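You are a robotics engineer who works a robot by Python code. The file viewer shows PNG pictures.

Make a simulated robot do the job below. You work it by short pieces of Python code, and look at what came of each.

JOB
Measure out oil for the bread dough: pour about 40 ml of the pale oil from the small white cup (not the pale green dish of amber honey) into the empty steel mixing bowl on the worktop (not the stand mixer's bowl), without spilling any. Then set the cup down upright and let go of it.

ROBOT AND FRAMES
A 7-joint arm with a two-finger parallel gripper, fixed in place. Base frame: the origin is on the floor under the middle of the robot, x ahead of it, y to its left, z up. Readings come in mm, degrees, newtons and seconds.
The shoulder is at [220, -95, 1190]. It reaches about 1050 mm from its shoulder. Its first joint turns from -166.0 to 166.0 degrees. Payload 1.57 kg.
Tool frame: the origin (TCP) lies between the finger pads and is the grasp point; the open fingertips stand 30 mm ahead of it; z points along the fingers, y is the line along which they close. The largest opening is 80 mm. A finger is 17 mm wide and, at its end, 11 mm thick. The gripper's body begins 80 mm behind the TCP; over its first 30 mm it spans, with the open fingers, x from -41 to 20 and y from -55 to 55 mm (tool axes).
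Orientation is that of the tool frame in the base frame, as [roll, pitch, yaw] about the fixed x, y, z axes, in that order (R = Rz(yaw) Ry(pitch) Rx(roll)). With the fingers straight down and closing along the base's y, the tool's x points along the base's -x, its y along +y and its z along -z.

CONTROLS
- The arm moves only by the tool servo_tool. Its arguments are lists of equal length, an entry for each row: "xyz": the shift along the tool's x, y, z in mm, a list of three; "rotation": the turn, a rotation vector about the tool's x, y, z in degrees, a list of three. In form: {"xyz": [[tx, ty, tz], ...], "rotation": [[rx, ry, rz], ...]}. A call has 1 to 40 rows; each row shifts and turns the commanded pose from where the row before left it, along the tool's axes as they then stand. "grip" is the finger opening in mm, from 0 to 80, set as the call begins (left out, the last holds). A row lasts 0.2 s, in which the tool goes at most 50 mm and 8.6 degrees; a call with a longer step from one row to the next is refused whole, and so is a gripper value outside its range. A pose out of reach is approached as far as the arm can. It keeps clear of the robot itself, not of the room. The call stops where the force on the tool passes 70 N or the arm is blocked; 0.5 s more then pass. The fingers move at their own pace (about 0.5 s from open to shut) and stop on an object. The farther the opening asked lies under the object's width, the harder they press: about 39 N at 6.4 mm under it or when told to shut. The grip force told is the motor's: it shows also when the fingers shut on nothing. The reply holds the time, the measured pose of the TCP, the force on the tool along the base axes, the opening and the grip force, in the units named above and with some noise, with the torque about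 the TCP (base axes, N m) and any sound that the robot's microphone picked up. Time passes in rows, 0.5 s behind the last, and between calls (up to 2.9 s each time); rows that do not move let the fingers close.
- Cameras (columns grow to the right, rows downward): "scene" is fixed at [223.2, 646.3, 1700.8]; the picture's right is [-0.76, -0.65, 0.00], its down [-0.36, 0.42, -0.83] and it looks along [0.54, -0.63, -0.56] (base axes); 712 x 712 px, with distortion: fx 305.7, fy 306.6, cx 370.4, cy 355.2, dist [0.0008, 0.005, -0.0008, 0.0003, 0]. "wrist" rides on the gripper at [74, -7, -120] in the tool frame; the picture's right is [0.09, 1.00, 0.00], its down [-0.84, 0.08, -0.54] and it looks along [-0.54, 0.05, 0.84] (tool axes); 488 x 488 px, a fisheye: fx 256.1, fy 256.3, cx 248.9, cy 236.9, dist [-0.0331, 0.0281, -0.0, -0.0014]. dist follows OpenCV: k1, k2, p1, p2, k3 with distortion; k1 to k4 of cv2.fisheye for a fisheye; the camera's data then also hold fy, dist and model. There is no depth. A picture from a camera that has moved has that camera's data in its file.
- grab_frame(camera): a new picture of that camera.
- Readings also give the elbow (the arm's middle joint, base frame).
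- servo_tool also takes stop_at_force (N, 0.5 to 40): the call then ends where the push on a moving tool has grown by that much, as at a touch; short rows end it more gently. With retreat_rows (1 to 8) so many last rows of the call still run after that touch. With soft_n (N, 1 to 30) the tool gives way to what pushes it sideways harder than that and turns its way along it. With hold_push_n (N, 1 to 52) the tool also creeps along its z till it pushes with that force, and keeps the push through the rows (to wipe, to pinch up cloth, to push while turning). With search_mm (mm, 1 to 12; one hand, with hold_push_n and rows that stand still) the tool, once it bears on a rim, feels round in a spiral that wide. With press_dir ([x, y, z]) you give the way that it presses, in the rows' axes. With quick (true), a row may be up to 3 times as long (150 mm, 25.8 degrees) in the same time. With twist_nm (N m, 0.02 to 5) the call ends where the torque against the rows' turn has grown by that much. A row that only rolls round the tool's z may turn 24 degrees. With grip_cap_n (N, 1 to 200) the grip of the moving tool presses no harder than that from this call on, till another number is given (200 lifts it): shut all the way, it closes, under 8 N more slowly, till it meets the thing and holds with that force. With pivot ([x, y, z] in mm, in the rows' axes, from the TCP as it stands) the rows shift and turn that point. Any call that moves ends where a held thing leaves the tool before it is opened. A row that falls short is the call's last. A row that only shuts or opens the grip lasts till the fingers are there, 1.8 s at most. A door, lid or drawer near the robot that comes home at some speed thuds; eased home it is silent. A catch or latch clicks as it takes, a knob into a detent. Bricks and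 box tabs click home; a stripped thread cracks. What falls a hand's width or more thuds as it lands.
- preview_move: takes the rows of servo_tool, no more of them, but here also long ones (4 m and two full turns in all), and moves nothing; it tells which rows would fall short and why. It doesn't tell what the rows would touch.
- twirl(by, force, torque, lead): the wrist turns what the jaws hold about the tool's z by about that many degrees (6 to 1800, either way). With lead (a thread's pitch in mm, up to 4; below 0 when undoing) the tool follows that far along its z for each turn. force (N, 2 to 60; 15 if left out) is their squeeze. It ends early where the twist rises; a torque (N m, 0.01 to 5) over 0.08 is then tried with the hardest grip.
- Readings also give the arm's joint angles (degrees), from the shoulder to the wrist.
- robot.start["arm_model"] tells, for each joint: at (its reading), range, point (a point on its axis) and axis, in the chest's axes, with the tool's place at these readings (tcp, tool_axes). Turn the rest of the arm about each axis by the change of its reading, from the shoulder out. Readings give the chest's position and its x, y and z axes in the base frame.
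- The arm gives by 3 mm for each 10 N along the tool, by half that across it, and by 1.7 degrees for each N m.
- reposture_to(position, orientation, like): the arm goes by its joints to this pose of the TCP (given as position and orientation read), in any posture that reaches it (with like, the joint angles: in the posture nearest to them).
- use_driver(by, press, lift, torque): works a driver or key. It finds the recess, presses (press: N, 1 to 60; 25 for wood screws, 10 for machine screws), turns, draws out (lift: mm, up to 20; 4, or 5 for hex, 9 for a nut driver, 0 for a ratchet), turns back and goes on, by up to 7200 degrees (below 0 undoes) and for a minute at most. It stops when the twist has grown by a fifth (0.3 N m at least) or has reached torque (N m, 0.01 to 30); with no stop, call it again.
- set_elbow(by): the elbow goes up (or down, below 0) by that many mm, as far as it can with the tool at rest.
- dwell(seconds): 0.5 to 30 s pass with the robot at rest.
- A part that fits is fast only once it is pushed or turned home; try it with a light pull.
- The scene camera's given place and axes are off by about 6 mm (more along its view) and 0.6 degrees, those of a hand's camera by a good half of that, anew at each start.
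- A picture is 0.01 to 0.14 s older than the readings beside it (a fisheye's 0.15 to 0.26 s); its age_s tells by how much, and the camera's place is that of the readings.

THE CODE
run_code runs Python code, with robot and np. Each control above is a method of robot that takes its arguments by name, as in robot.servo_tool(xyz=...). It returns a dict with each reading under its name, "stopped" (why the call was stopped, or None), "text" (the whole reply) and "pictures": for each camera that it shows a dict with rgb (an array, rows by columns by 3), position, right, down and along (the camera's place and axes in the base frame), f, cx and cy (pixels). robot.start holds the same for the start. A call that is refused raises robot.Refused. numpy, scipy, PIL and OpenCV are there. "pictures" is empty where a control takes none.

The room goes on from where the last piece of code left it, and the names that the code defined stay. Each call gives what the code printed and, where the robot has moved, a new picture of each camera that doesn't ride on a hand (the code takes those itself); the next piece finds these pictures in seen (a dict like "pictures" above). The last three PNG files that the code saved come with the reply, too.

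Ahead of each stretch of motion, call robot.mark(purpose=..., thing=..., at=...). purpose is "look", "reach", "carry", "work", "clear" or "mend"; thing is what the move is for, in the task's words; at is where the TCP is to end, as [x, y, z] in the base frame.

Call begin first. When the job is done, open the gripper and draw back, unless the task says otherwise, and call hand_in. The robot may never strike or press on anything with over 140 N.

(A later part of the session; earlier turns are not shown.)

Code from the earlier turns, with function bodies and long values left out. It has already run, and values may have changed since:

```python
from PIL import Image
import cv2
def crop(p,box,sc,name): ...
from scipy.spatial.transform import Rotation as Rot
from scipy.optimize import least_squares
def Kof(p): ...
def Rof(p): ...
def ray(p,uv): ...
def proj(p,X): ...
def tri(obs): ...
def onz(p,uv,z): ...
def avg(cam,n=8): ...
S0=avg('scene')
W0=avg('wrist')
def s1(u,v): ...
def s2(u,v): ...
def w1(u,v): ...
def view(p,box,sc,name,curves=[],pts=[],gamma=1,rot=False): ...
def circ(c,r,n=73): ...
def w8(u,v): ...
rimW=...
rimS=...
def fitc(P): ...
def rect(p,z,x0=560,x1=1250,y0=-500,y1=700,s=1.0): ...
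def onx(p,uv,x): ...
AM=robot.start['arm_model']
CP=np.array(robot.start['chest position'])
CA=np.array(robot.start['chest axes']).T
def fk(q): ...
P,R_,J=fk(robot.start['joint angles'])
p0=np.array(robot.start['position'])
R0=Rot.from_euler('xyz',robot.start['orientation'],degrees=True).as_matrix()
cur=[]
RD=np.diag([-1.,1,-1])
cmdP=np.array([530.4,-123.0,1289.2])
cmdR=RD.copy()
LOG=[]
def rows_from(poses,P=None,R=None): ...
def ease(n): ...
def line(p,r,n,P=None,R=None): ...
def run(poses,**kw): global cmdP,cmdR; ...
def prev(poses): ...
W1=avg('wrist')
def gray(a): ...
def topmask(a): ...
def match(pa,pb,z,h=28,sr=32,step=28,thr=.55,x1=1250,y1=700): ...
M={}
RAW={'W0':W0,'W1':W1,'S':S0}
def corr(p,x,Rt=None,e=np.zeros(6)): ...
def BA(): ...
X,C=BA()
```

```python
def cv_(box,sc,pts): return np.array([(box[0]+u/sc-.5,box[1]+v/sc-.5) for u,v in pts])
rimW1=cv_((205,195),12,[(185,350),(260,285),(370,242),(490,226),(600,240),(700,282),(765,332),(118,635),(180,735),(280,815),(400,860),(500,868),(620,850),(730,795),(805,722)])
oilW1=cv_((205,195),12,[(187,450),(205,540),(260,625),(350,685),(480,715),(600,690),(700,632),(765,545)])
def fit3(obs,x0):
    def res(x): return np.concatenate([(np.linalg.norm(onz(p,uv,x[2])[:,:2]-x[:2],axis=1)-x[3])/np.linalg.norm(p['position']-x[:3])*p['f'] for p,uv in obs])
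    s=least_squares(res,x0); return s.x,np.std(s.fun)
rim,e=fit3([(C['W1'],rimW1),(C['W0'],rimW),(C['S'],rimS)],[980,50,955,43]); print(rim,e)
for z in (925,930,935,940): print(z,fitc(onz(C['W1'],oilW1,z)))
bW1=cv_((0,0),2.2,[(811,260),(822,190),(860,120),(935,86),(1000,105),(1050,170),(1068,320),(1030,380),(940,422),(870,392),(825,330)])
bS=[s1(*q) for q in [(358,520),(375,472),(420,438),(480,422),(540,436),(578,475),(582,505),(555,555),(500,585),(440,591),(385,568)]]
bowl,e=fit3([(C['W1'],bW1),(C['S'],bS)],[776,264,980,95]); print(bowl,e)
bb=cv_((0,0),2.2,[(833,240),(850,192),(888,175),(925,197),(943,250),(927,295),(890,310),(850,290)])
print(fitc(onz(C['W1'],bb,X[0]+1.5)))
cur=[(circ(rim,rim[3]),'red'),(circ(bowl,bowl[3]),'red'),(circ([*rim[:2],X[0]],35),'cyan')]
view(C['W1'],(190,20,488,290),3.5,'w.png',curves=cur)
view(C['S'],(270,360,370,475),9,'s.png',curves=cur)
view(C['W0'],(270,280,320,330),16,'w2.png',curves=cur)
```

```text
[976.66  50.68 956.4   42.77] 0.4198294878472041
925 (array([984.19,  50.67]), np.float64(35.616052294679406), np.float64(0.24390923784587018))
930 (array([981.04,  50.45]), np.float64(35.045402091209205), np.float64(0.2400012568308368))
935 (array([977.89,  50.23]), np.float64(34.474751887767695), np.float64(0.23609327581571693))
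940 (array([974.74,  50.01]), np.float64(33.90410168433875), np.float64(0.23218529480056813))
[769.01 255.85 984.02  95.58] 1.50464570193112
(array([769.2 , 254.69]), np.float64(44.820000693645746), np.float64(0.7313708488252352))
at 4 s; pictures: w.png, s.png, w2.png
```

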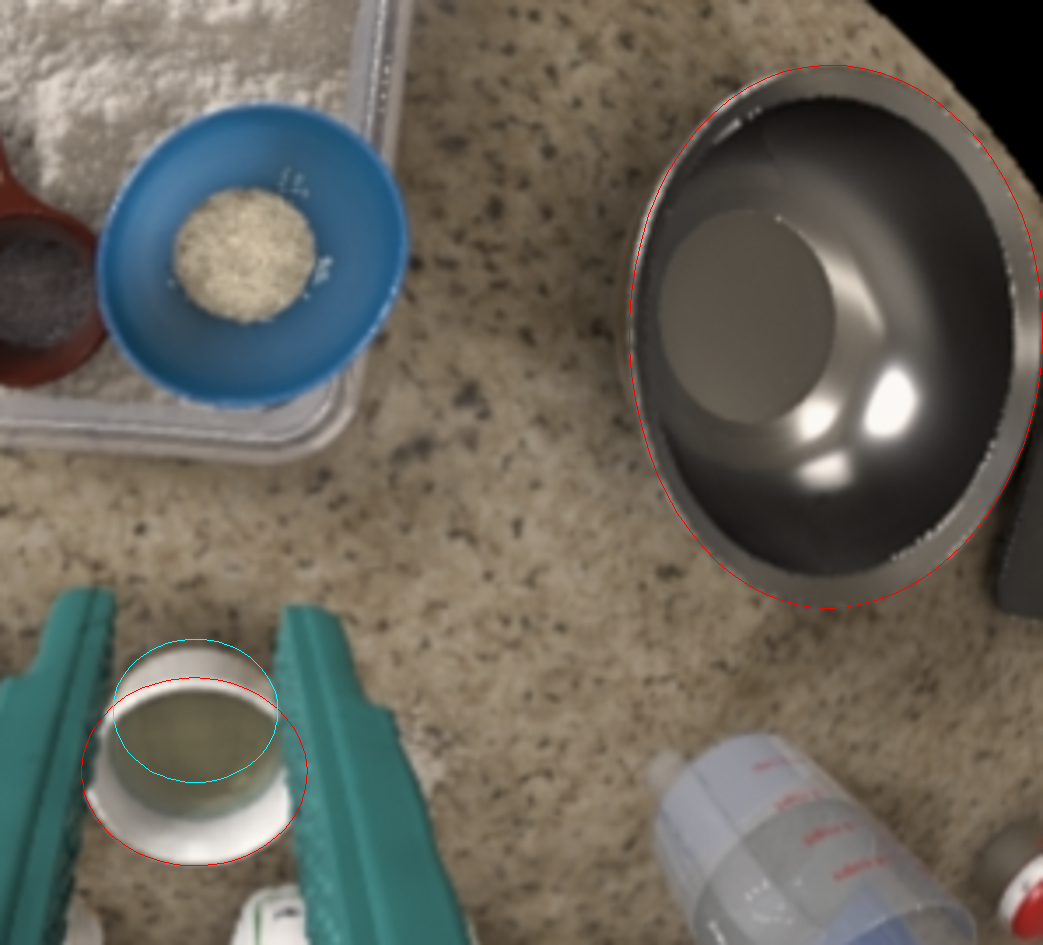

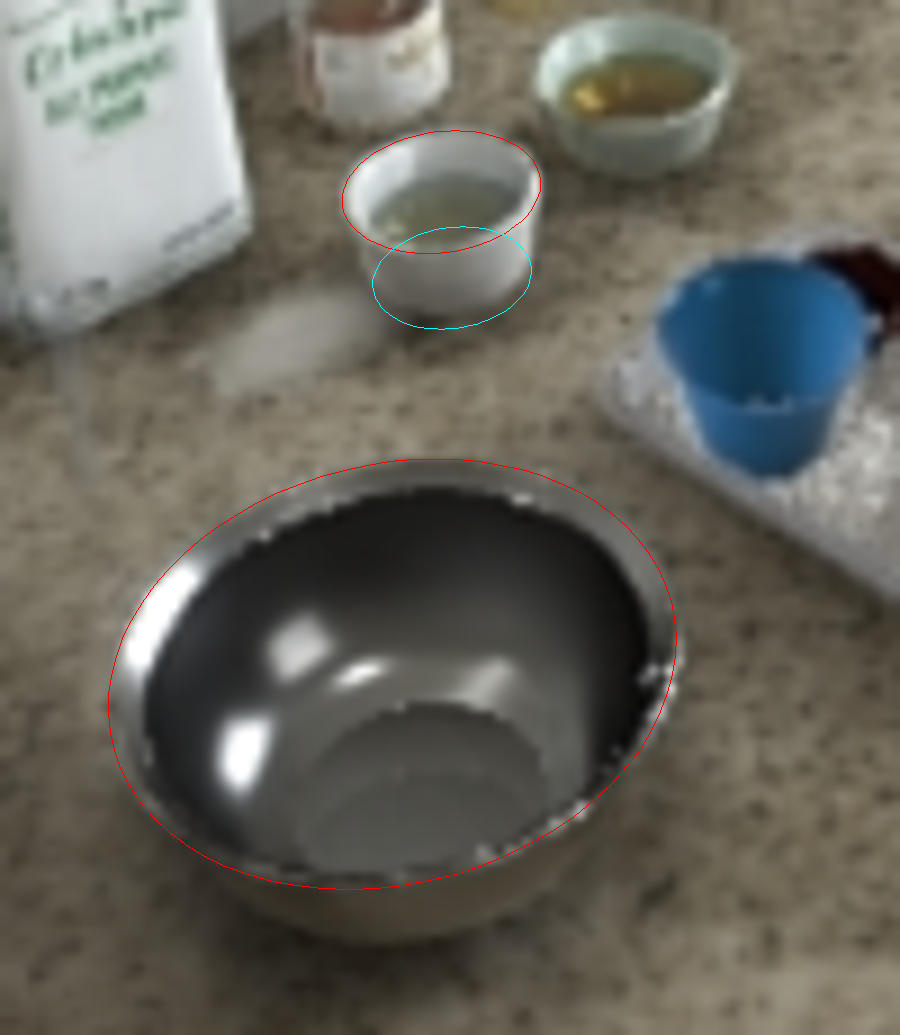

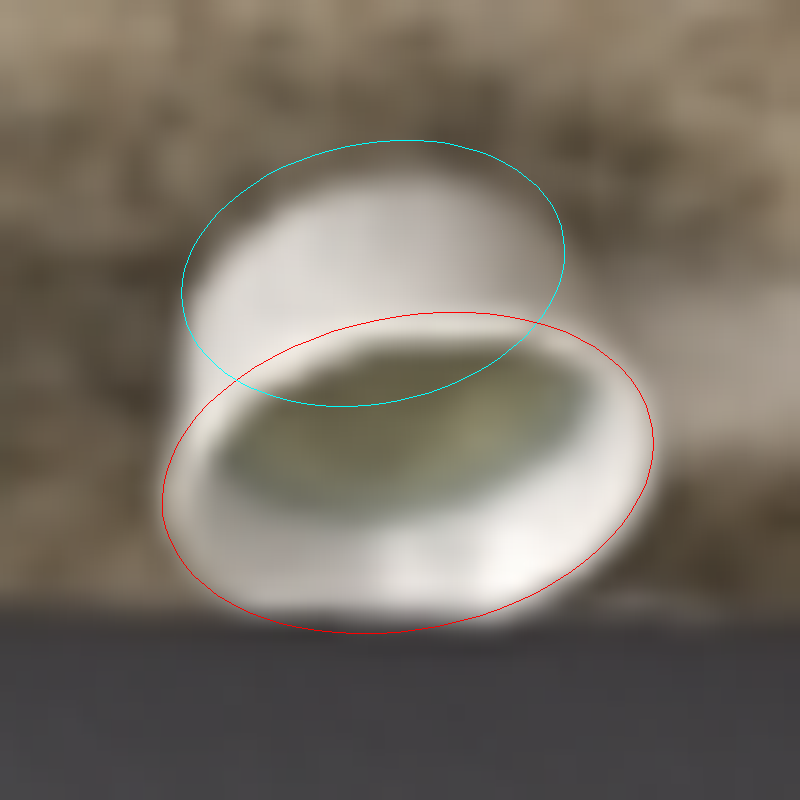

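```python
def Rx(a): return Rot.from_euler('x',a,degrees=True).as_matrix()
RG=Rx(-10)@RD
wall=np.array([976.7,50.7+40,956.4])
pre=wall-RG[:,2]*(30+32)
print(pre)
# a gently curved way in that ends along the fingers
p0=cmdP.copy(); pc=pre-RG[:,2]*45+np.array([-15,-8,0])
poses=[((1-s)**2*p0+2*s*(1-s)*pc+s*s*pre,Rx(-10*s)@RD) for s in ease(9)]
robot.mark(purpose='reach',thing='small white cup of oil',at=(wall-RG[:,2]*16).tolist())
r=run(poses,grip=22)
W2=avg('wrist',12); S2=avg('scene')
RAW['W2']=W2
view(W2,(0,0,488,488),2.2,'w.png')
view(W2,(120,130,280,280),7,'w2.png')
```

```text
[ 976.7   101.47 1017.46]
cmd [ 976.7   101.47 1017.46]
time: 6.0
position: [975.0, 102.4, 1017.3]
orientation: [-170.2, -0.2, -179.8]
wrist_force: [-0.4, -0.1, -1.0]
wrist_torque: [-0.06, 0.04, 0.01]
grip_width: 21.8
grip_force: 0.1
joint angles: [-18.4, 66.1, -3.2, 43.1, -32.5, 88.0, -7.0]
elbow: [615.3, 32.7, 1331.8]
joints allow a turn about the tool's z of: [200.0, -170.0]
chest position: [221.3, 0.5, 1189.5]
chest axes: [[1.0, 0.0001, -0.0012], [-0.0001, 1.0, 0.0], [0.0012, 0.0, 1.0]]
at 6 s; pictures: scene, w.png, w2.png
```

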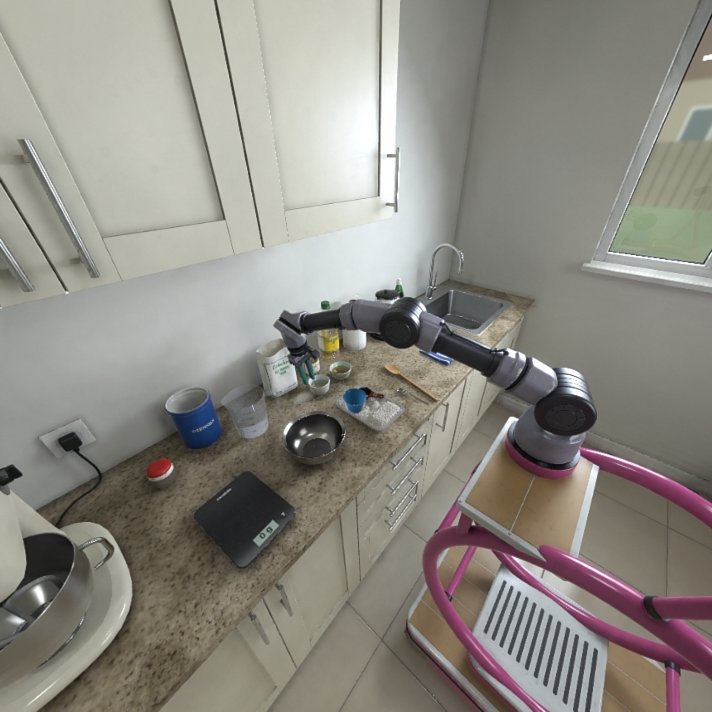

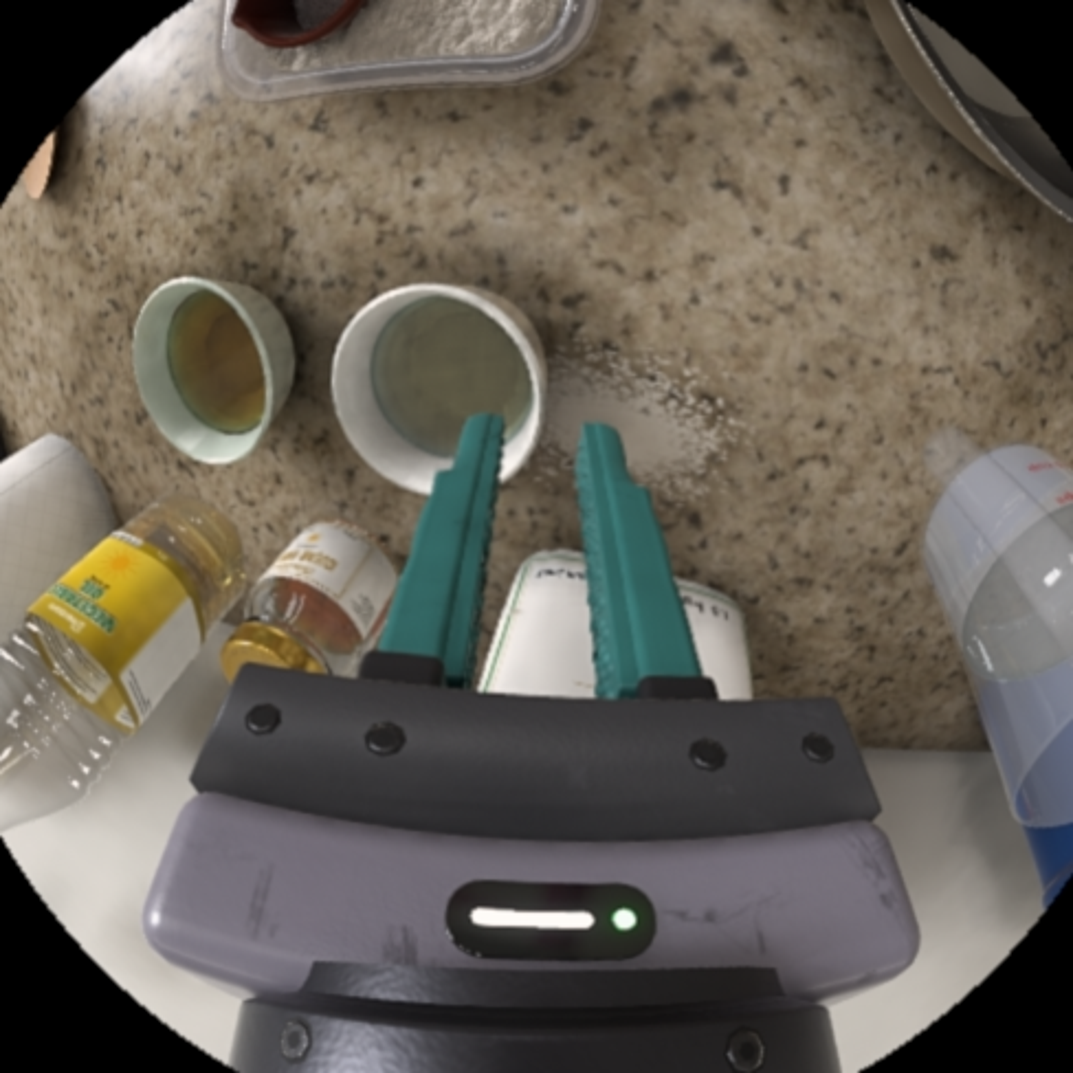

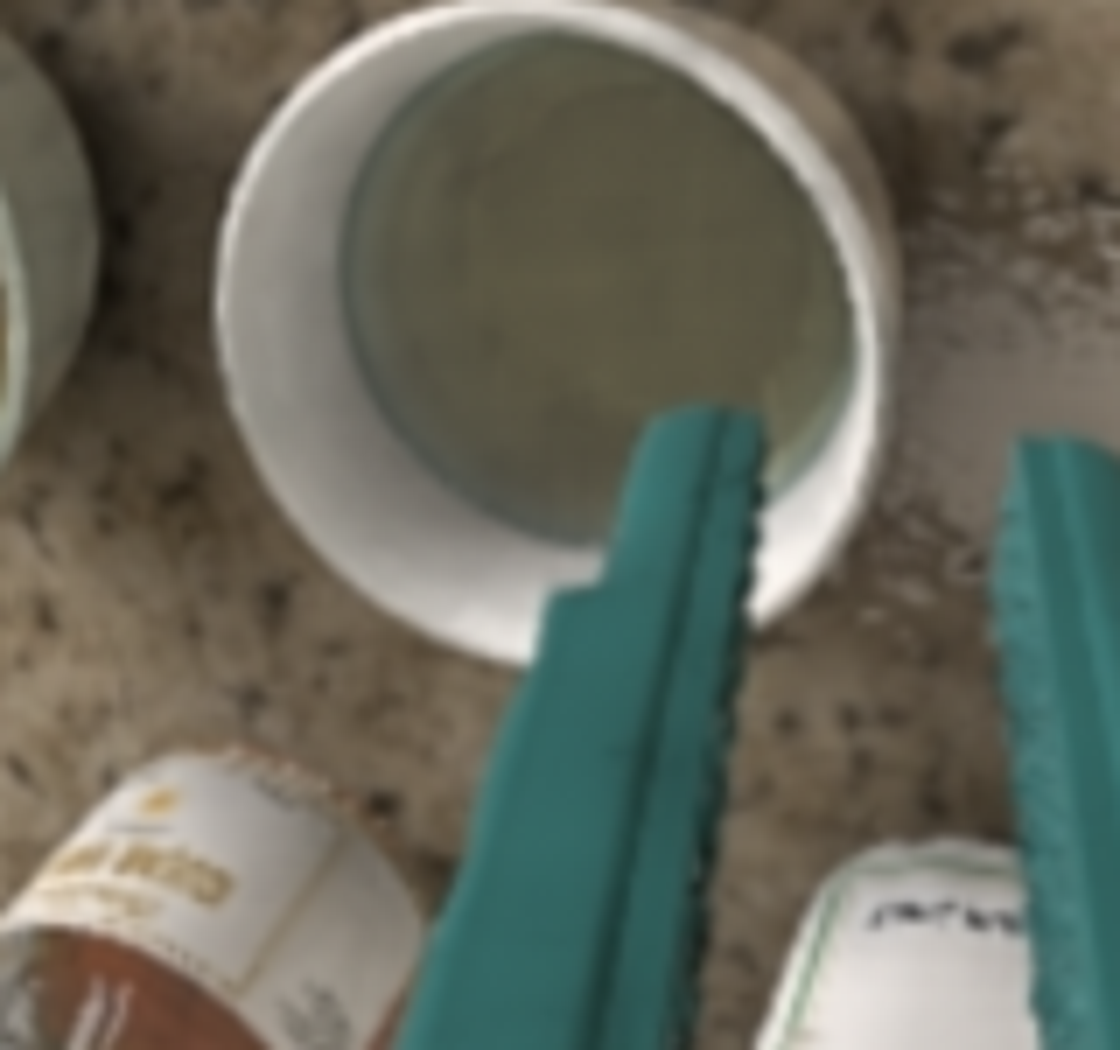

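```python
from scipy.ndimage import map_coordinates, gaussian_filter1d
M={}
for a,b in [('W1','W0'),('W1','S'),('W0','S'),('W2','W1'),('W2','W0'),('W2','S')]:
    M[a,b]=match(RAW[a],RAW[b],907.5,h=22,step=20,thr=.6,sr=28)
X,C=BA()
def edges(p,Xs,Xs2,w=2.5,sign=0,minc=3,chan=None):
    """sub-pixel edge along the direction from Xs to Xs2"""
    g=np.asarray(p['rgb'],float).mean(2) if chan is None else chan
    a=np.asarray(p['rgb'],float); teal=cv2.dilate(((a[...,1]-a[...,0])>22).astype(np.uint8),np.ones((5,5),np.uint8))
    u=proj(p,Xs); tg=np.gradient(u,axis=0); n=np.c_[tg[:,1],-tg[:,0]]; n/=np.linalg.norm(n,axis=1,keepdims=True)
    n*=np.sign(((proj(p,Xs2)-u)*n).sum(1))[:,None]
    t=np.arange(-w-2,w+2.01,.1); out=[];idx=[]
    for i in range(len(u)):
        q=u[i]+t[:,None]*n[i]
        if q.min()<1 or q.max()>a.shape[0]-2: continue
        if teal[q[20:-20,1].round().astype(int),q[20:-20,0].round().astype(int)].any(): continue
        v=map_coordinates(g,[q[:,1],q[:,0]],order=3); d=gaussian_filter1d(v,4,order=1)*10
        d=(np.abs(d) if sign==0 else d*sign)[20:-20]; k=d.argmax()
        if k in (0,len(d)-1) or d[k]<minc: continue
        out.append(q[20+k]); idx.append(i)
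    return np.array(out),np.array(idx)
def arc(c,r,a0,a1,n=40):
    t=np.radians(np.linspace(a0,a1,n)); return np.c_[c[0]+r*np.cos(t),c[1]+r*np.sin(t),np.full(n,c[2])]
cur=[(circ(rim,rim[3]),'red'),(circ([*rim[:2],937],34.3),'cyan')]
view(C['W2'],(140,115,260,235),9,'w.png',curves=cur)
view(C['W2'],(140,115,260,235),9,'w2.png',gamma=.8)
E={}
for n in ['W0','W1','W2','S']:
    E[n]=edges(C[n],circ(rim,rim[3]),circ(rim,rim[3]+1),w=2.5 if n=='W2' else 1.2,sign=-1,minc=12)[0]
print(fit3([(C[n],E[n]) for n in E],rim)); print(fit3([(C[n],E[n]) for n in ['W1','W2']],rim))
```

```text
W1 W0 157 [0.16 0.16]
W1 S 225 [0.21 0.21]
W0 S 273 [0.28 0.24]
W2 W1 153 [0.07 0.05]
W2 W0 69 [0.13 0.13]
W2 S 83 [0.24 0.27]
[908.59  -0.31   0.09  -0.07  -0.31   2.05  -0.85   0.31   0.73   0.56   4.53   1.39  -3.55  -0.     0.04  -0.01   0.2    0.35   1.8    0.02  -0.02  -0.03
   0.34  -0.75  -0.72  -0.01  -0.02   0.05  -0.76   0.18   0.05]
[2.58 0.05 0.07 0.09 2.5  2.96 2.69 0.02 0.08 0.05 3.01 2.69 3.25]
(array([976.96,  49.1 , 957.24,  42.66]), np.float64(0.512975836364267))
(array([976.61,  49.36, 958.09,  42.42]), np.float64(0.37040747111745176))
at 6 s; pictures: w.png, w2.png
```

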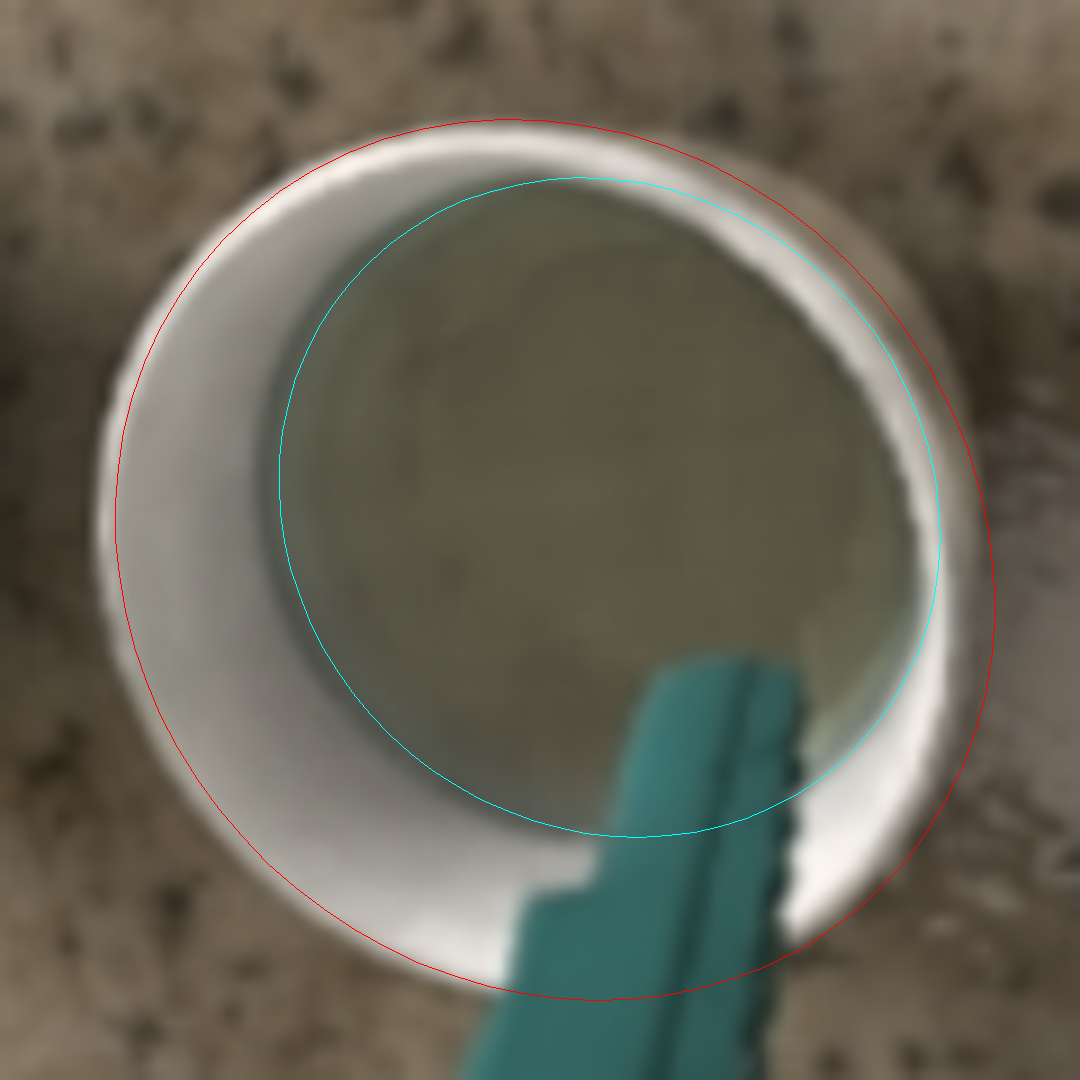

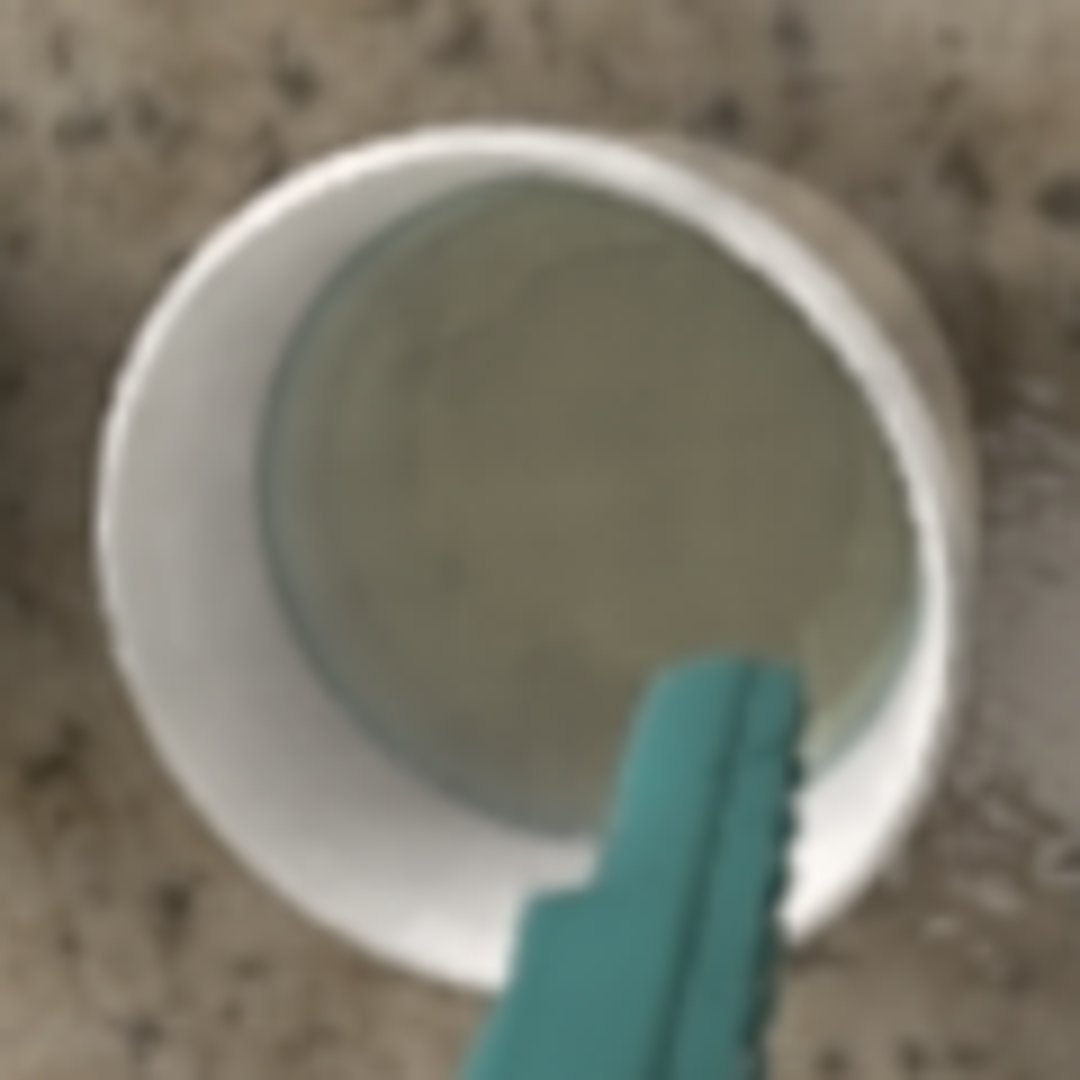

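```python
rim=np.array([976.6,48.7,958,42.])
for it in range(3):
    E={n:edges(C[n],circ(rim,rim[3]),circ(rim,rim[3]+1),w=1.5,sign=-1,minc=12)[0] for n in ['W0','W1','W2','S']}
    rim,e=fit3([(C[n],E[n]) for n in ['W1','W2']],rim)
print(rim,e, fit3([(C[n],E[n]) for n in E],rim))
for n in E: print(n,fitc(onz(C[n],E[n],rim[2])))
oil=np.array([*rim[:2],938,35.])
for it in range(3):
    O={'W2':edges(C['W2'],arc(oil,oil[3],-150,75),arc(oil,oil[3]+1,-150,75),w=2,sign=1,minc=5)[0],'W1':edges(C['W1'],arc(oil,oil[3],-85,85),arc(oil,oil[3]+1,-85,85),w=2,sign=1,minc=5)[0]}
    oil,e=fit3([(C[n],O[n]) for n in O],oil)
print('oil',oil,e)
for n in O:
    s=least_squares(lambda x:np.linalg.norm(onz(C[n],O[n],x[0])[:,:2]-rim[:2],axis=1)-x[1],[938,35]); print(n,s.x,s.fun.std())
I2=edges(C['W2'],arc(rim,38.5,105,170),arc(rim,39.5,105,170),w=2,sign=1)[0]
I1=edges(C['W1'],arc(rim,38.5,135,225),arc(rim,39.5,135,225),w=2,sign=1)[0]
for p,I in ((C['W2'],I2),(C['W1'],I1)): print('inner',np.linalg.norm(onz(p,I,rim[2])[:,:2]-rim[:2],axis=1).mean())
# silhouette rays: radius bound against height
sil={'W2':cv_((140,115),9,[(690,137),(780,170),(860,232),(925,315),(963,410),(980,500),(979,580)]),
 'W1':cv_((205,195),12,[(205,295),(245,230),(340,158),(490,120),(640,155),(740,235)]),
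 'W0':cv_((270,280),18,[(205,440),(213,350),(270,265),(450,198),(600,250),(660,320)]),
 'S':cv_((296,362),20,[(283,520),(300,585),(370,640),(480,660),(600,625),(660,540),(668,480)])}
zs=np.arange(908,958,5.)
print(zs)
for n in sil:
    print(n); print(np.array([np.linalg.norm(onz(C[n],sil[n],z)[:,:2]-rim[:2],axis=1) for z in zs]).T.round(1))
view(C['W2'],(140,115,260,235),9,'w.png',curves=[(circ(rim,rim[3]),'red'),(circ(oil,oil[3]),'cyan')],pts=[(E['W2'],'yellow'),(O['W2'],'blue'),(I2,'green')])
# fingertip check
r=LOG[-1][2]; Rm=Rot.from_euler('xyz',r['orientation'],degrees=True).as_matrix(); pm=np.array(r['position'])
print('cam in tool',(C['W2']['position']-pm)@Rm,(W2['position']-pm)@Rm)
cur=[]
for s in (-1,1):
    cur.append((pm+np.array([[8.5,11*s,-60],[8.5,11*s,30],[8.5,22*s,30],[8.5,22*s,0]])@Rm.T,'red'))
    cur.append((pm+np.array([[-8.5,11*s,-60],[-8.5,11*s,30],[8.5,11*s,30]])@Rm.T,'yellow'))
view(C['W2'],(160,170,330,325),6,'w2.png',curves=cur)
```

```text
[976.34  49.   958.59  42.04] 0.4260945895279768 (array([976.76,  48.73, 957.59,  42.33]), np.float64(0.5440454445233651))
W0 (array([974.59,  48.63]), np.float64(42.887814139785576), np.float64(1.9196864182053293))
W1 (array([976.37,  49.12]), np.float64(42.338996705949015), np.float64(0.26489967720326063))
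W2 (array([976.26,  48.98]), np.float64(41.94781389552942), np.float64(0.39460340607065686))
S (array([975.12,  49.45]), np.float64(43.50241131476026), np.float64(1.0789222709306086))
oil [976.65  49.41 938.35  35.23] 0.18617880709469353
W2 [938.04  35.19] 0.36756035531245573
W1 [939.59  34.81] 0.3027200051134803
inner 38.64705728902646
inner 38.28366826827893
[908. 913. 918. 923. 928. 933. 938. 943. 948. 953.]
W2
[[33.7 34.6 35.6 36.6 37.7 38.8 40.  41.1 42.4 43.6]
 [32.8 34.1 35.4 36.7 38.  39.4 40.7 42.1 43.5 44.9]
 [32.1 33.5 35.  36.4 37.9 39.3 40.8 42.2 43.7 45.2]
 [32.3 33.7 35.1 36.5 37.9 39.3 40.7 42.1 43.6 45. ]
 [33.2 34.3 35.4 36.5 37.7 38.9 40.2 41.5 42.8 44.1]
 [35.3 35.9 36.6 37.4 38.2 39.1 40.1 41.1 42.1 43.3]
 [37.8 37.9 38.2 38.5 39.  39.5 40.1 40.8 41.6 42.4]]
W1
[[36.  36.  36.2 36.6 37.3 38.1 39.2 40.4 41.8 43.3]
 [33.7 34.5 35.5 36.7 38.  39.5 41.1 42.8 44.6 46.5]
 [30.9 32.7 34.7 36.7 38.7 40.8 43.  45.2 47.4 49.7]
 [30.  32.4 34.8 37.2 39.6 42.  44.4 46.8 49.2 51.6]
 [31.  32.9 34.9 37.  39.1 41.3 43.4 45.7 47.9 50.2]
 [33.5 34.4 35.4 36.7 38.  39.5 41.2 42.9 44.7 46.6]]
W0
[[45.2 42.3 40.  38.3 37.5 37.6 38.4 40.1 42.4 45.4]
 [34.6 34.4 35.2 36.7 39.  41.8 45.1 48.8 52.8 57.1]
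 [27.8 31.  34.7 38.7 43.  47.6 52.2 57.  61.8 66.7]
 [24.5 29.4 34.5 39.6 44.7 49.8 55.  60.1 65.3 70.4]
 [29.8 30.9 32.8 35.4 38.6 42.2 46.2 50.5 54.9 59.5]
 [40.4 38.4 37.1 36.6 36.9 38.1 40.  42.6 45.7 49.3]]
S
[[48.1 44.6 41.7 39.6 38.5 38.3 39.2 41.  43.6 46.9]
 [37.6 36.8 37.1 38.3 40.4 43.3 46.8 50.9 55.3 60. ]
 [27.8 31.1 35.1 39.5 44.4 49.5 54.8 60.2 65.7 71.3]
 [24.4 30.3 36.2 42.1 48.  53.9 59.8 65.8 71.7 77.6]
 [27.7 32.  36.7 41.7 47.  52.4 57.9 63.5 69.2 74.9]
 [35.2 34.6 35.1 36.6 39.1 42.2 46.  50.3 54.9 59.8]
 [45.2 42.  39.5 37.9 37.4 37.8 39.3 41.6 44.7 48.4]]
cam in tool [  72.65   -6.43 -124.54] [  73.18   -6.41 -122.64]
at 6 s; pictures: w.png, w2.png
```

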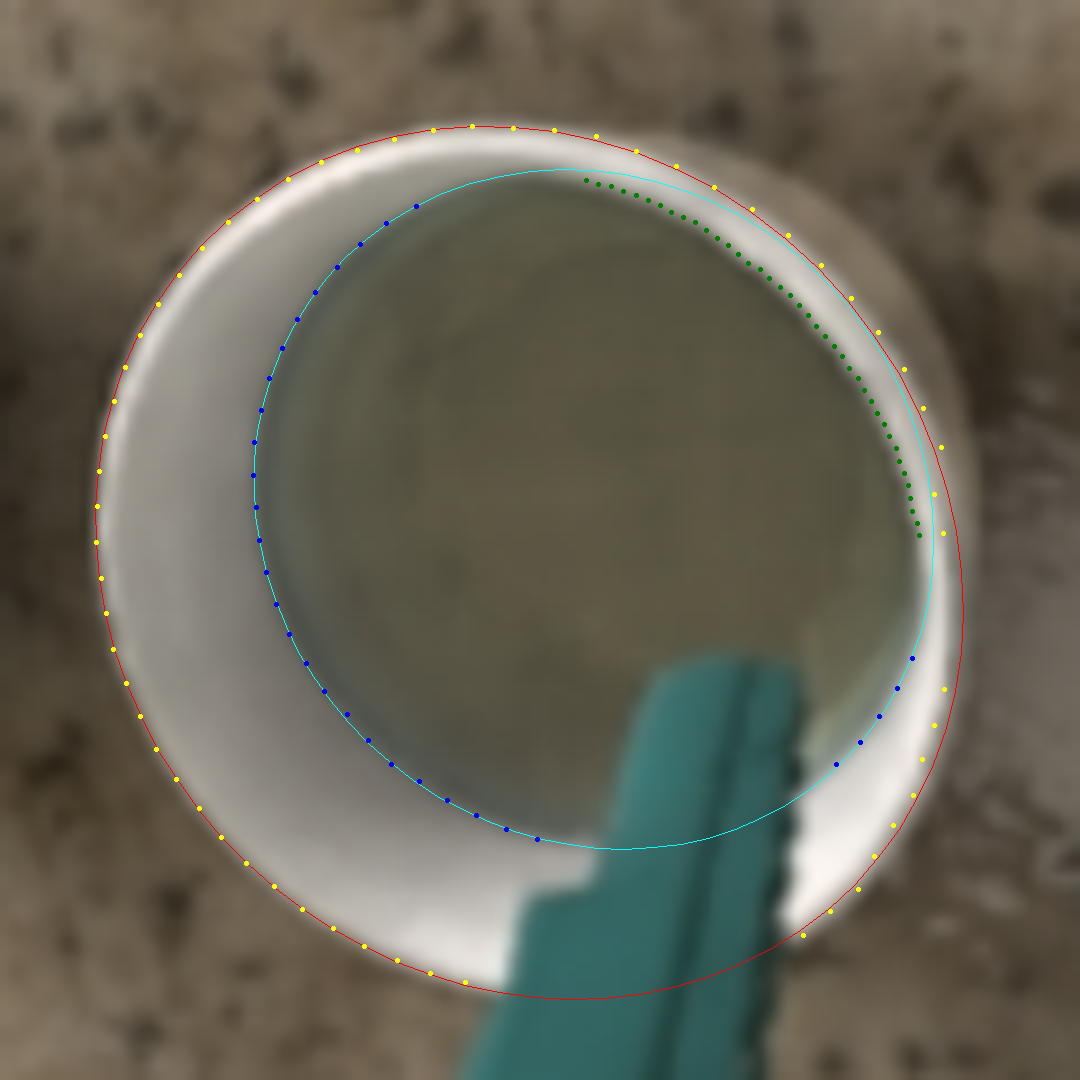

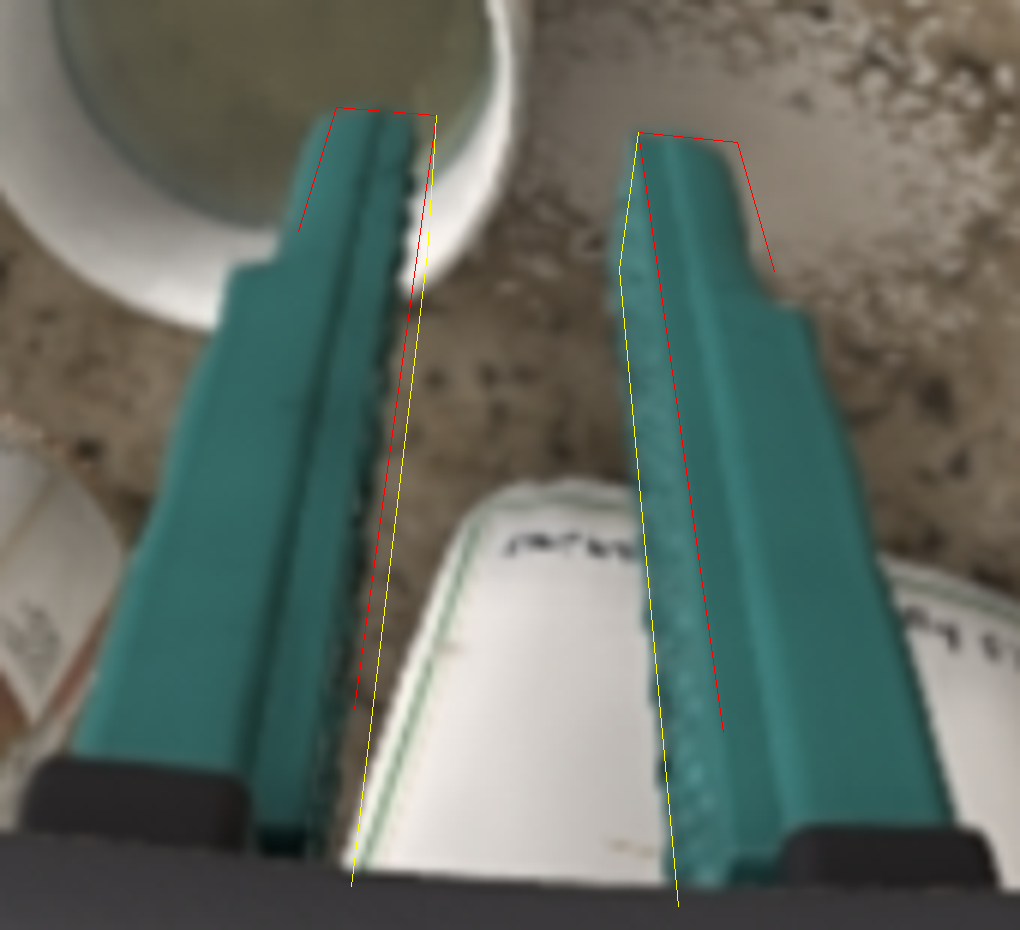

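```python
boxes=[(W0,(160,178,200,218)),(W1,(193,180,233,220)),(W2,(200,180,240,220)),(W0,(296,188,336,228)),(W1,(258,184,298,224)),(W2,(252,184,292,224))]
im=Image.new('RGB',(1200,800))
for i,(p,b) in enumerate(boxes): im.paste(view(p,b,10,None,gamma=.8),(400*(i%3),400*(i//3)))
im.save('w.png')
# top edge of each tip, by colour
for p,b in boxes:
    a=p['rgb'][b[1]:b[3],b[0]:b[2]]; t=cv2.resize((a[...,1]-a[...,0]).astype(np.float32),None,fx=10,fy=10,interpolation=cv2.INTER_CUBIC)>15
    vv,uu=np.nonzero(t); d=ray(C['W2'],np.c_[b[0]+(uu+.5)/10-.5,b[1]+(vv+.5)/10-.5][::3])@Rm
    xz=d[:,0]/d[:,2]; yz=d[:,1]/d[:,2]; top=np.percentile(xz,99.7)
    s=(xz<top-.025)&(xz>top-.035); print(round(top,4),round(yz[s].min(),4),round(yz[s].max(),4))
```

```text
-0.4172 -0.3247 -0.2382
-0.4165 -0.151 -0.0714
-0.4143 -0.1245 -0.0439
-0.415 0.2941 0.388
-0.4148 0.1311 0.2134
-0.4142 0.1062 0.1859
at 6 s; pictures: w.png
```

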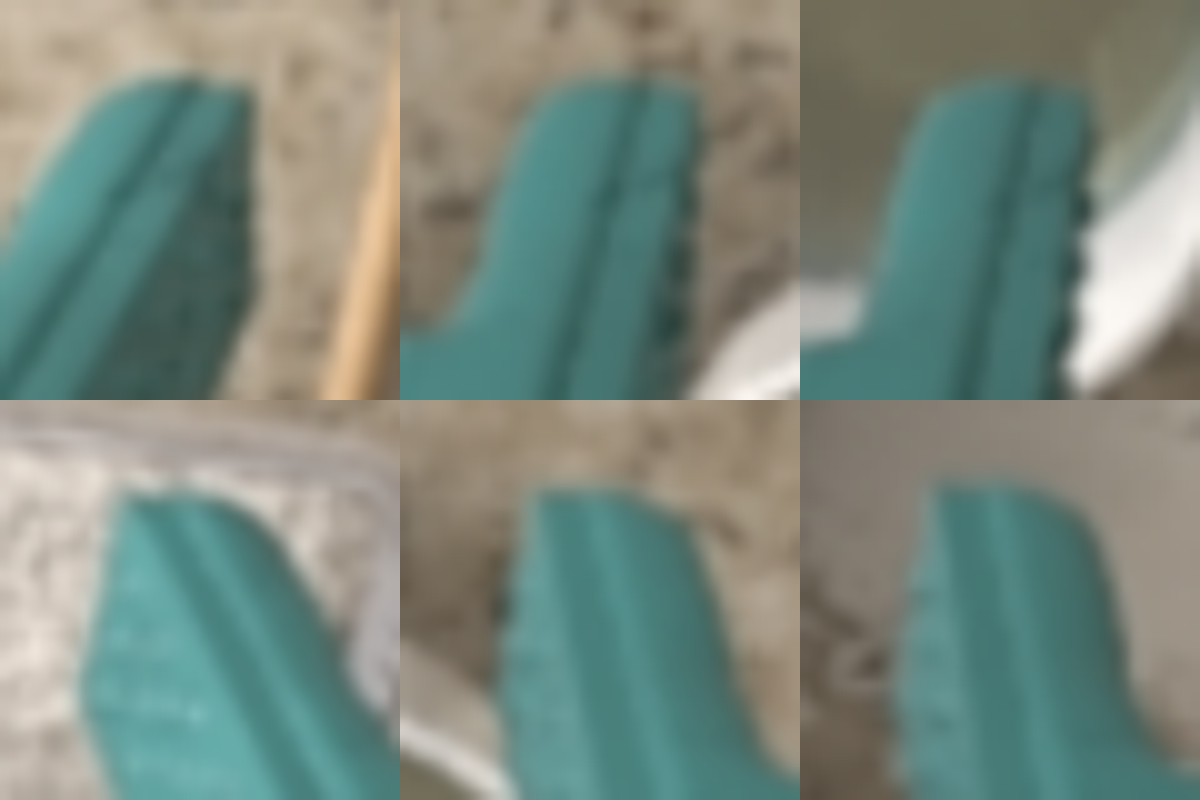

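```python
CAMT=np.array([72.5,-4.5,-122.3]); RCT=Rm.T@Rof(C['W2'])
tip=C['W2']['position']+Rm@(np.array([0,0,30])-CAMT)
tipT=np.array([976.4,49.1+37.2,958.5-16])
RG2=Rx(-9.5)@RD
goal=cmdP+cmdR[:,2]*30+(tipT-tip)-RG2[:,2]*30
print(tip,goal)
robot.mark(purpose='reach',thing='small white cup of oil',at=goal.tolist())
r=run(line(goal,RG2,6))
GP,GR=cmdP.copy(),cmdR.copy()
W3=avg('wrist',12); RAW['W3']=W3
for a,b in [('W3','W2'),('W3','W1')]: M[a,b]=match(RAW[a],RAW[b],907.5,h=22,step=20,thr=.6,sr=12)
X,C=BA()
view(C['W3'],(110,140,290,300),6,'w.png',curves=[(circ(rim,rim[3]),'red'),(circ(oil,oil[3]),'cyan')])
Rt=Rof(C['W3'])@RCT.T
print('tip',C['W3']['position']+Rt@(np.array([0,0,30])-CAMT),tipT)
```

```text
[974.78  95.77 990.28] [978.32  91.74 969.73]
cmd [978.32  91.74 969.73]
time: 7.5
position: [977.4, 92.5, 969.7]
orientation: [-170.4, 0.1, -179.9]
wrist_force: [-0.2, -0.3, 0.6]
wrist_torque: [0.0, 0.02, 0.02]
grip_width: 21.8
grip_force: 0.0
joint angles: [-17.5, 68.6, -2.6, 44.9, -30.7, 81.9, -4.4]
elbow: [622.9, 30.7, 1313.5]
joints allow a turn about the tool's z of: [200.0, -170.0]
chest position: [221.3, 0.4, 1189.5]
chest axes: [[1.0, 0.0, -0.0012], [0.0, 1.0, 0.0001], [0.0012, -0.0001, 1.0]]
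W1 W0 157 [0.16 0.16]
W1 S 225 [0.2  0.22]
W0 S 273 [0.27 0.24]
W2 W1 153 [0.06 0.04]
W2 W0 69 [0.13 0.12]
W2 S 83 [0.24 0.28]
W3 W2 130 [0.04 0.04]
W3 W1 100 [0.09 0.05]
[908.16  -0.27   0.06  -0.07   0.55   2.49  -1.27   0.31   0.76   0.58   3.42   1.86  -3.67   0.03   0.    -0.03   0.21   0.31   0.75   0.06  -0.05  -0.07
   0.48  -1.03  -1.75   0.02  -0.06   0.03  -0.59  -0.24  -0.83  -0.22   0.19   0.07  -0.14   0.61   0.61]
[2.79 0.05 0.06 0.08 2.6  3.14 2.83 0.02 0.07 0.05 3.02 2.86 3.33]
tip [976.53  88.15 943.11] [976.4  86.3 942.5]
at 8 s; pictures: scene, w.png
```

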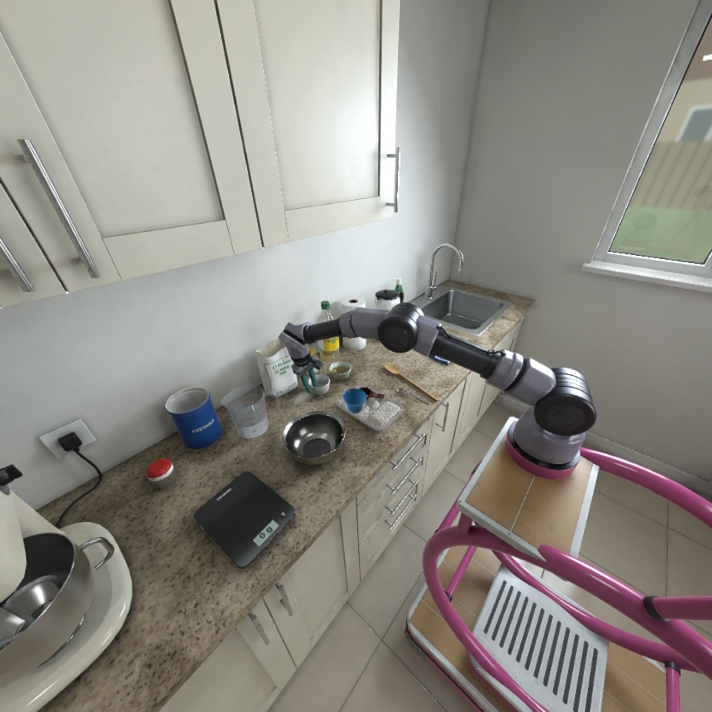

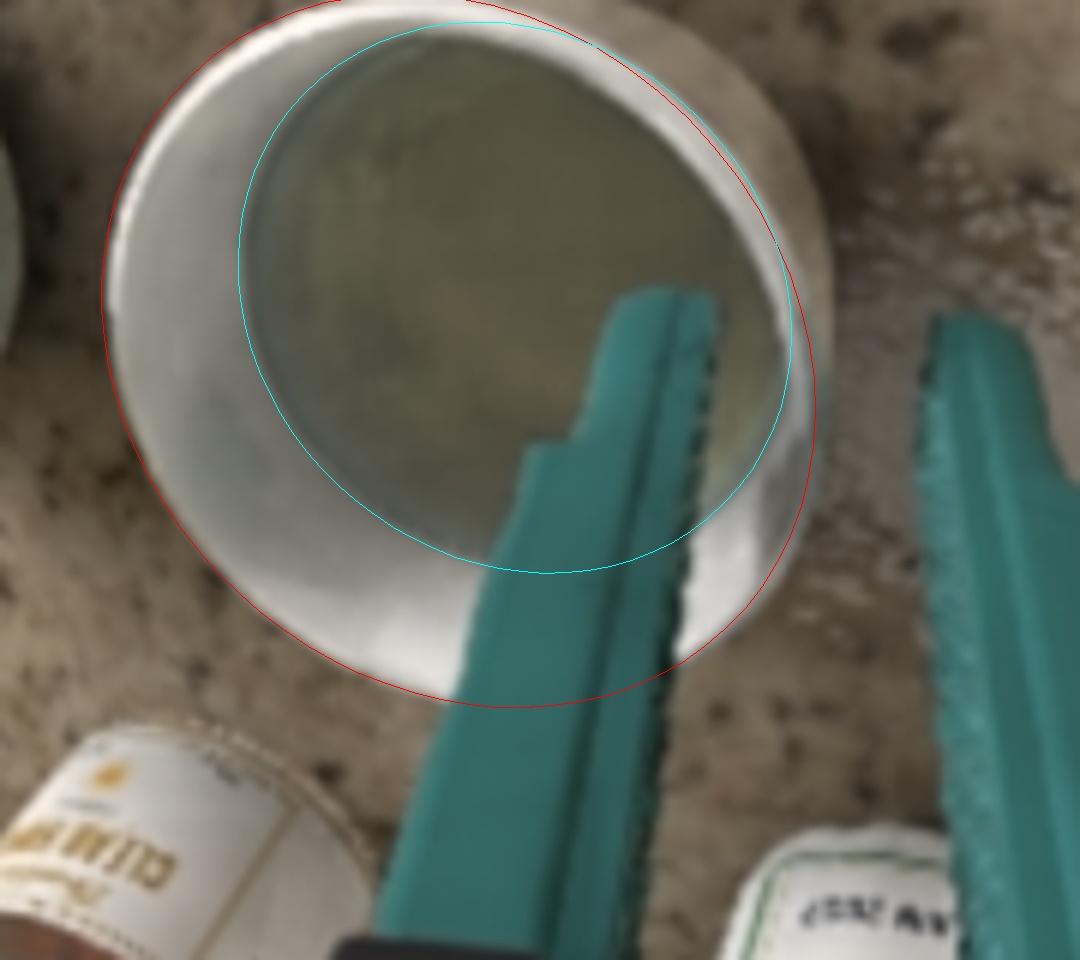

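```python
NS=['W1','W2','W3']
for it in range(3):
    E={n:edges(C[n],circ(rim,rim[3],121),circ(rim,rim[3]+1,121),w=1.8,sign=-1,minc=12)[0] for n in NS}
    rim,e=fit3([(C[n],E[n]) for n in NS],rim)
print('rim',rim,e)
rng={'W1':(-85,85),'W2':(-150,75),'W3':(-140,75)}
for it in range(3):
    O={n:edges(C[n],arc(oil,oil[3],*rng[n]),arc(oil,oil[3]+1,*rng[n]),w=2,sign=1,minc=4)[0] for n in NS}
    oil,e=fit3([(C[n],O[n]) for n in O],oil)
print('oil',oil,e)
I3=edges(C['W3'],arc(rim,38.5,105,190),arc(rim,39.5,105,190),w=2,sign=1)[0]
print('inner',np.linalg.norm(onz(C['W3'],I3,rim[2])[:,:2]-rim[:2],axis=1).mean())
tip=C['W3']['position']+Rt@(np.array([0,0,30])-CAMT); print('tip-rim',tip-rim[:3])
view(C['W3'],(115,125,265,270),7,'w.png',curves=[(circ(rim,rim[3]),'red'),(circ(rim,38.7),'orange'),(circ(oil,oil[3]),'cyan')],pts=[(E['W3'],'yellow'),(O['W3'],'blue')])
```

```text
rim [976.65  49.43 957.87  42.09] 0.5030699187381751
oil [976.84  49.86 937.78  35.22] 0.21558981685587347
inner 38.73621918536123
tip-rim [ -0.12  38.72 -14.76]
at 8 s; pictures: w.png
```

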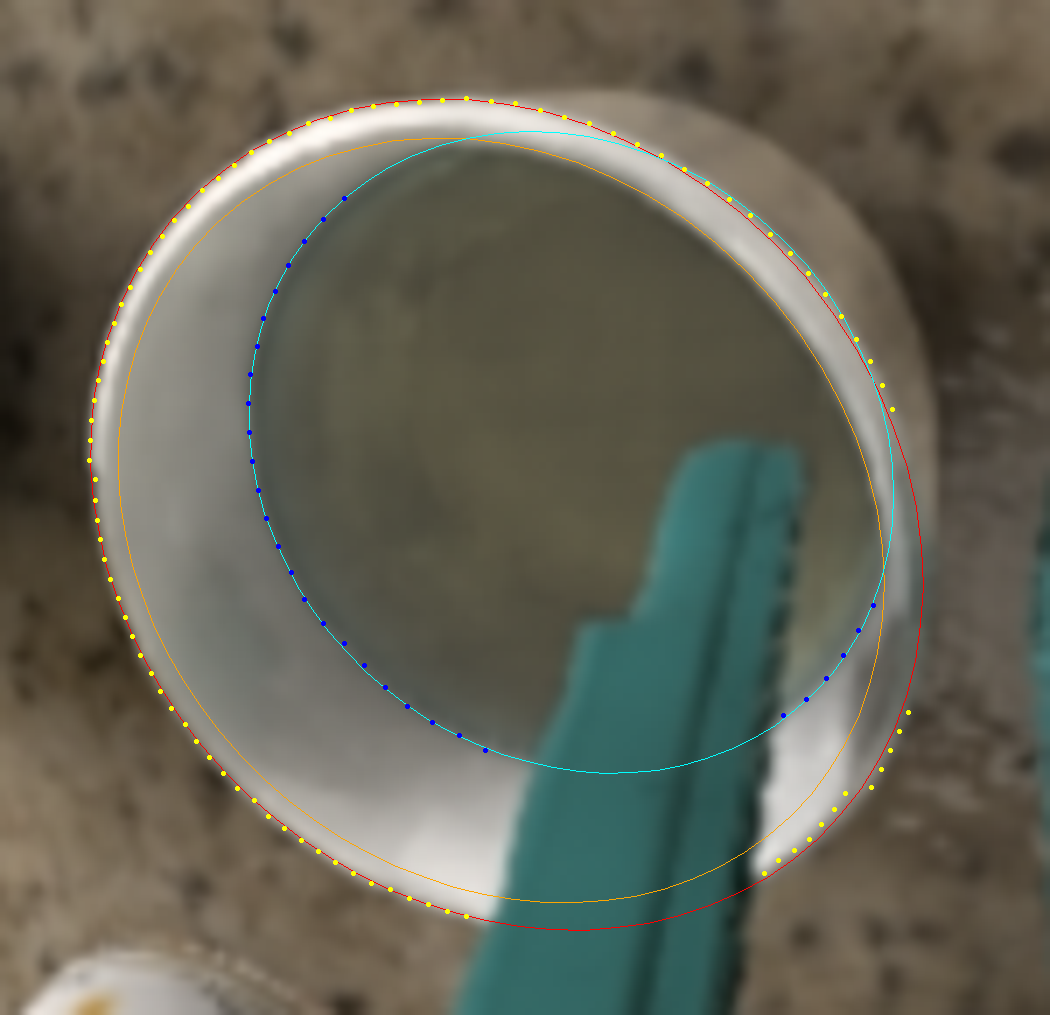

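```python
goal=cmdP+np.array([0,-.8,-1.0])
robot.mark(purpose='reach',thing='small white cup of oil',at=goal.tolist())
r=run([(goal,cmdR)]*4,grip=0)
GP=cmdP.copy()
W4=avg('wrist',12); RAW['W4']=W4
def locate(p,ref,z):
    """pose of a new wrist picture from the worktop's speckles"""
    q=corr(p,X); m=[]
    for n in ref: m+=[(onz(C[n],k[1],z)[0],k[0]) for k in match(q,C[n],z,h=20,step=16,thr=.65,sr=8)]
    P=np.array([k[0] for k in m]); U=np.array([k[1] for k in m])
    s=least_squares(lambda e:np.r_[(proj(corr(p,X,e=e),P)-U).ravel()/.3,e[:3]/.3,e[3:]/1.5],np.zeros(6),loss='soft_l1')
    print('locate',len(m),s.x,np.median(np.abs(s.fun))*.3); return corr(p,X,e=s.x)
del RAW['W4']
C4=locate(W4,['W3'],X[0])
view(C4,(115,125,285,270),6.5,'w.png',curves=[(circ(rim,rim[3]),'red'),(circ(oil,oil[3]),'cyan')])
```

```text
cmd [978.32  90.94 968.73]
time: 8.4
position: [978.0, 91.3, 969.4]
orientation: [-170.5, 0.0, -179.9]
wrist_force: [0.8, -0.8, -0.1]
mean force: [0.06, -0.4, -0.03]
wrist_torque: [0.03, 0.01, 0.01]
grip_width: 4.0
grip_force: 39.1
joint angles: [-17.4, 68.7, -2.5, 45.0, -30.6, 81.9, -4.5]
elbow: [622.6, 26.7, 1311.6]
joints allow a turn about the tool's z of: [200.0, -170.0]
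chest position: [221.3, 0.4, 1189.5]
chest axes: [[1.0, 0.0, -0.0012], [0.0, 1.0, 0.0001], [0.0012, -0.0001, 1.0]]
locate 242 [ 0.02  0.05 -0.01  0.41 -0.4  -1.13] 0.0388226183946614
at 8 s; pictures: scene, w.png
```

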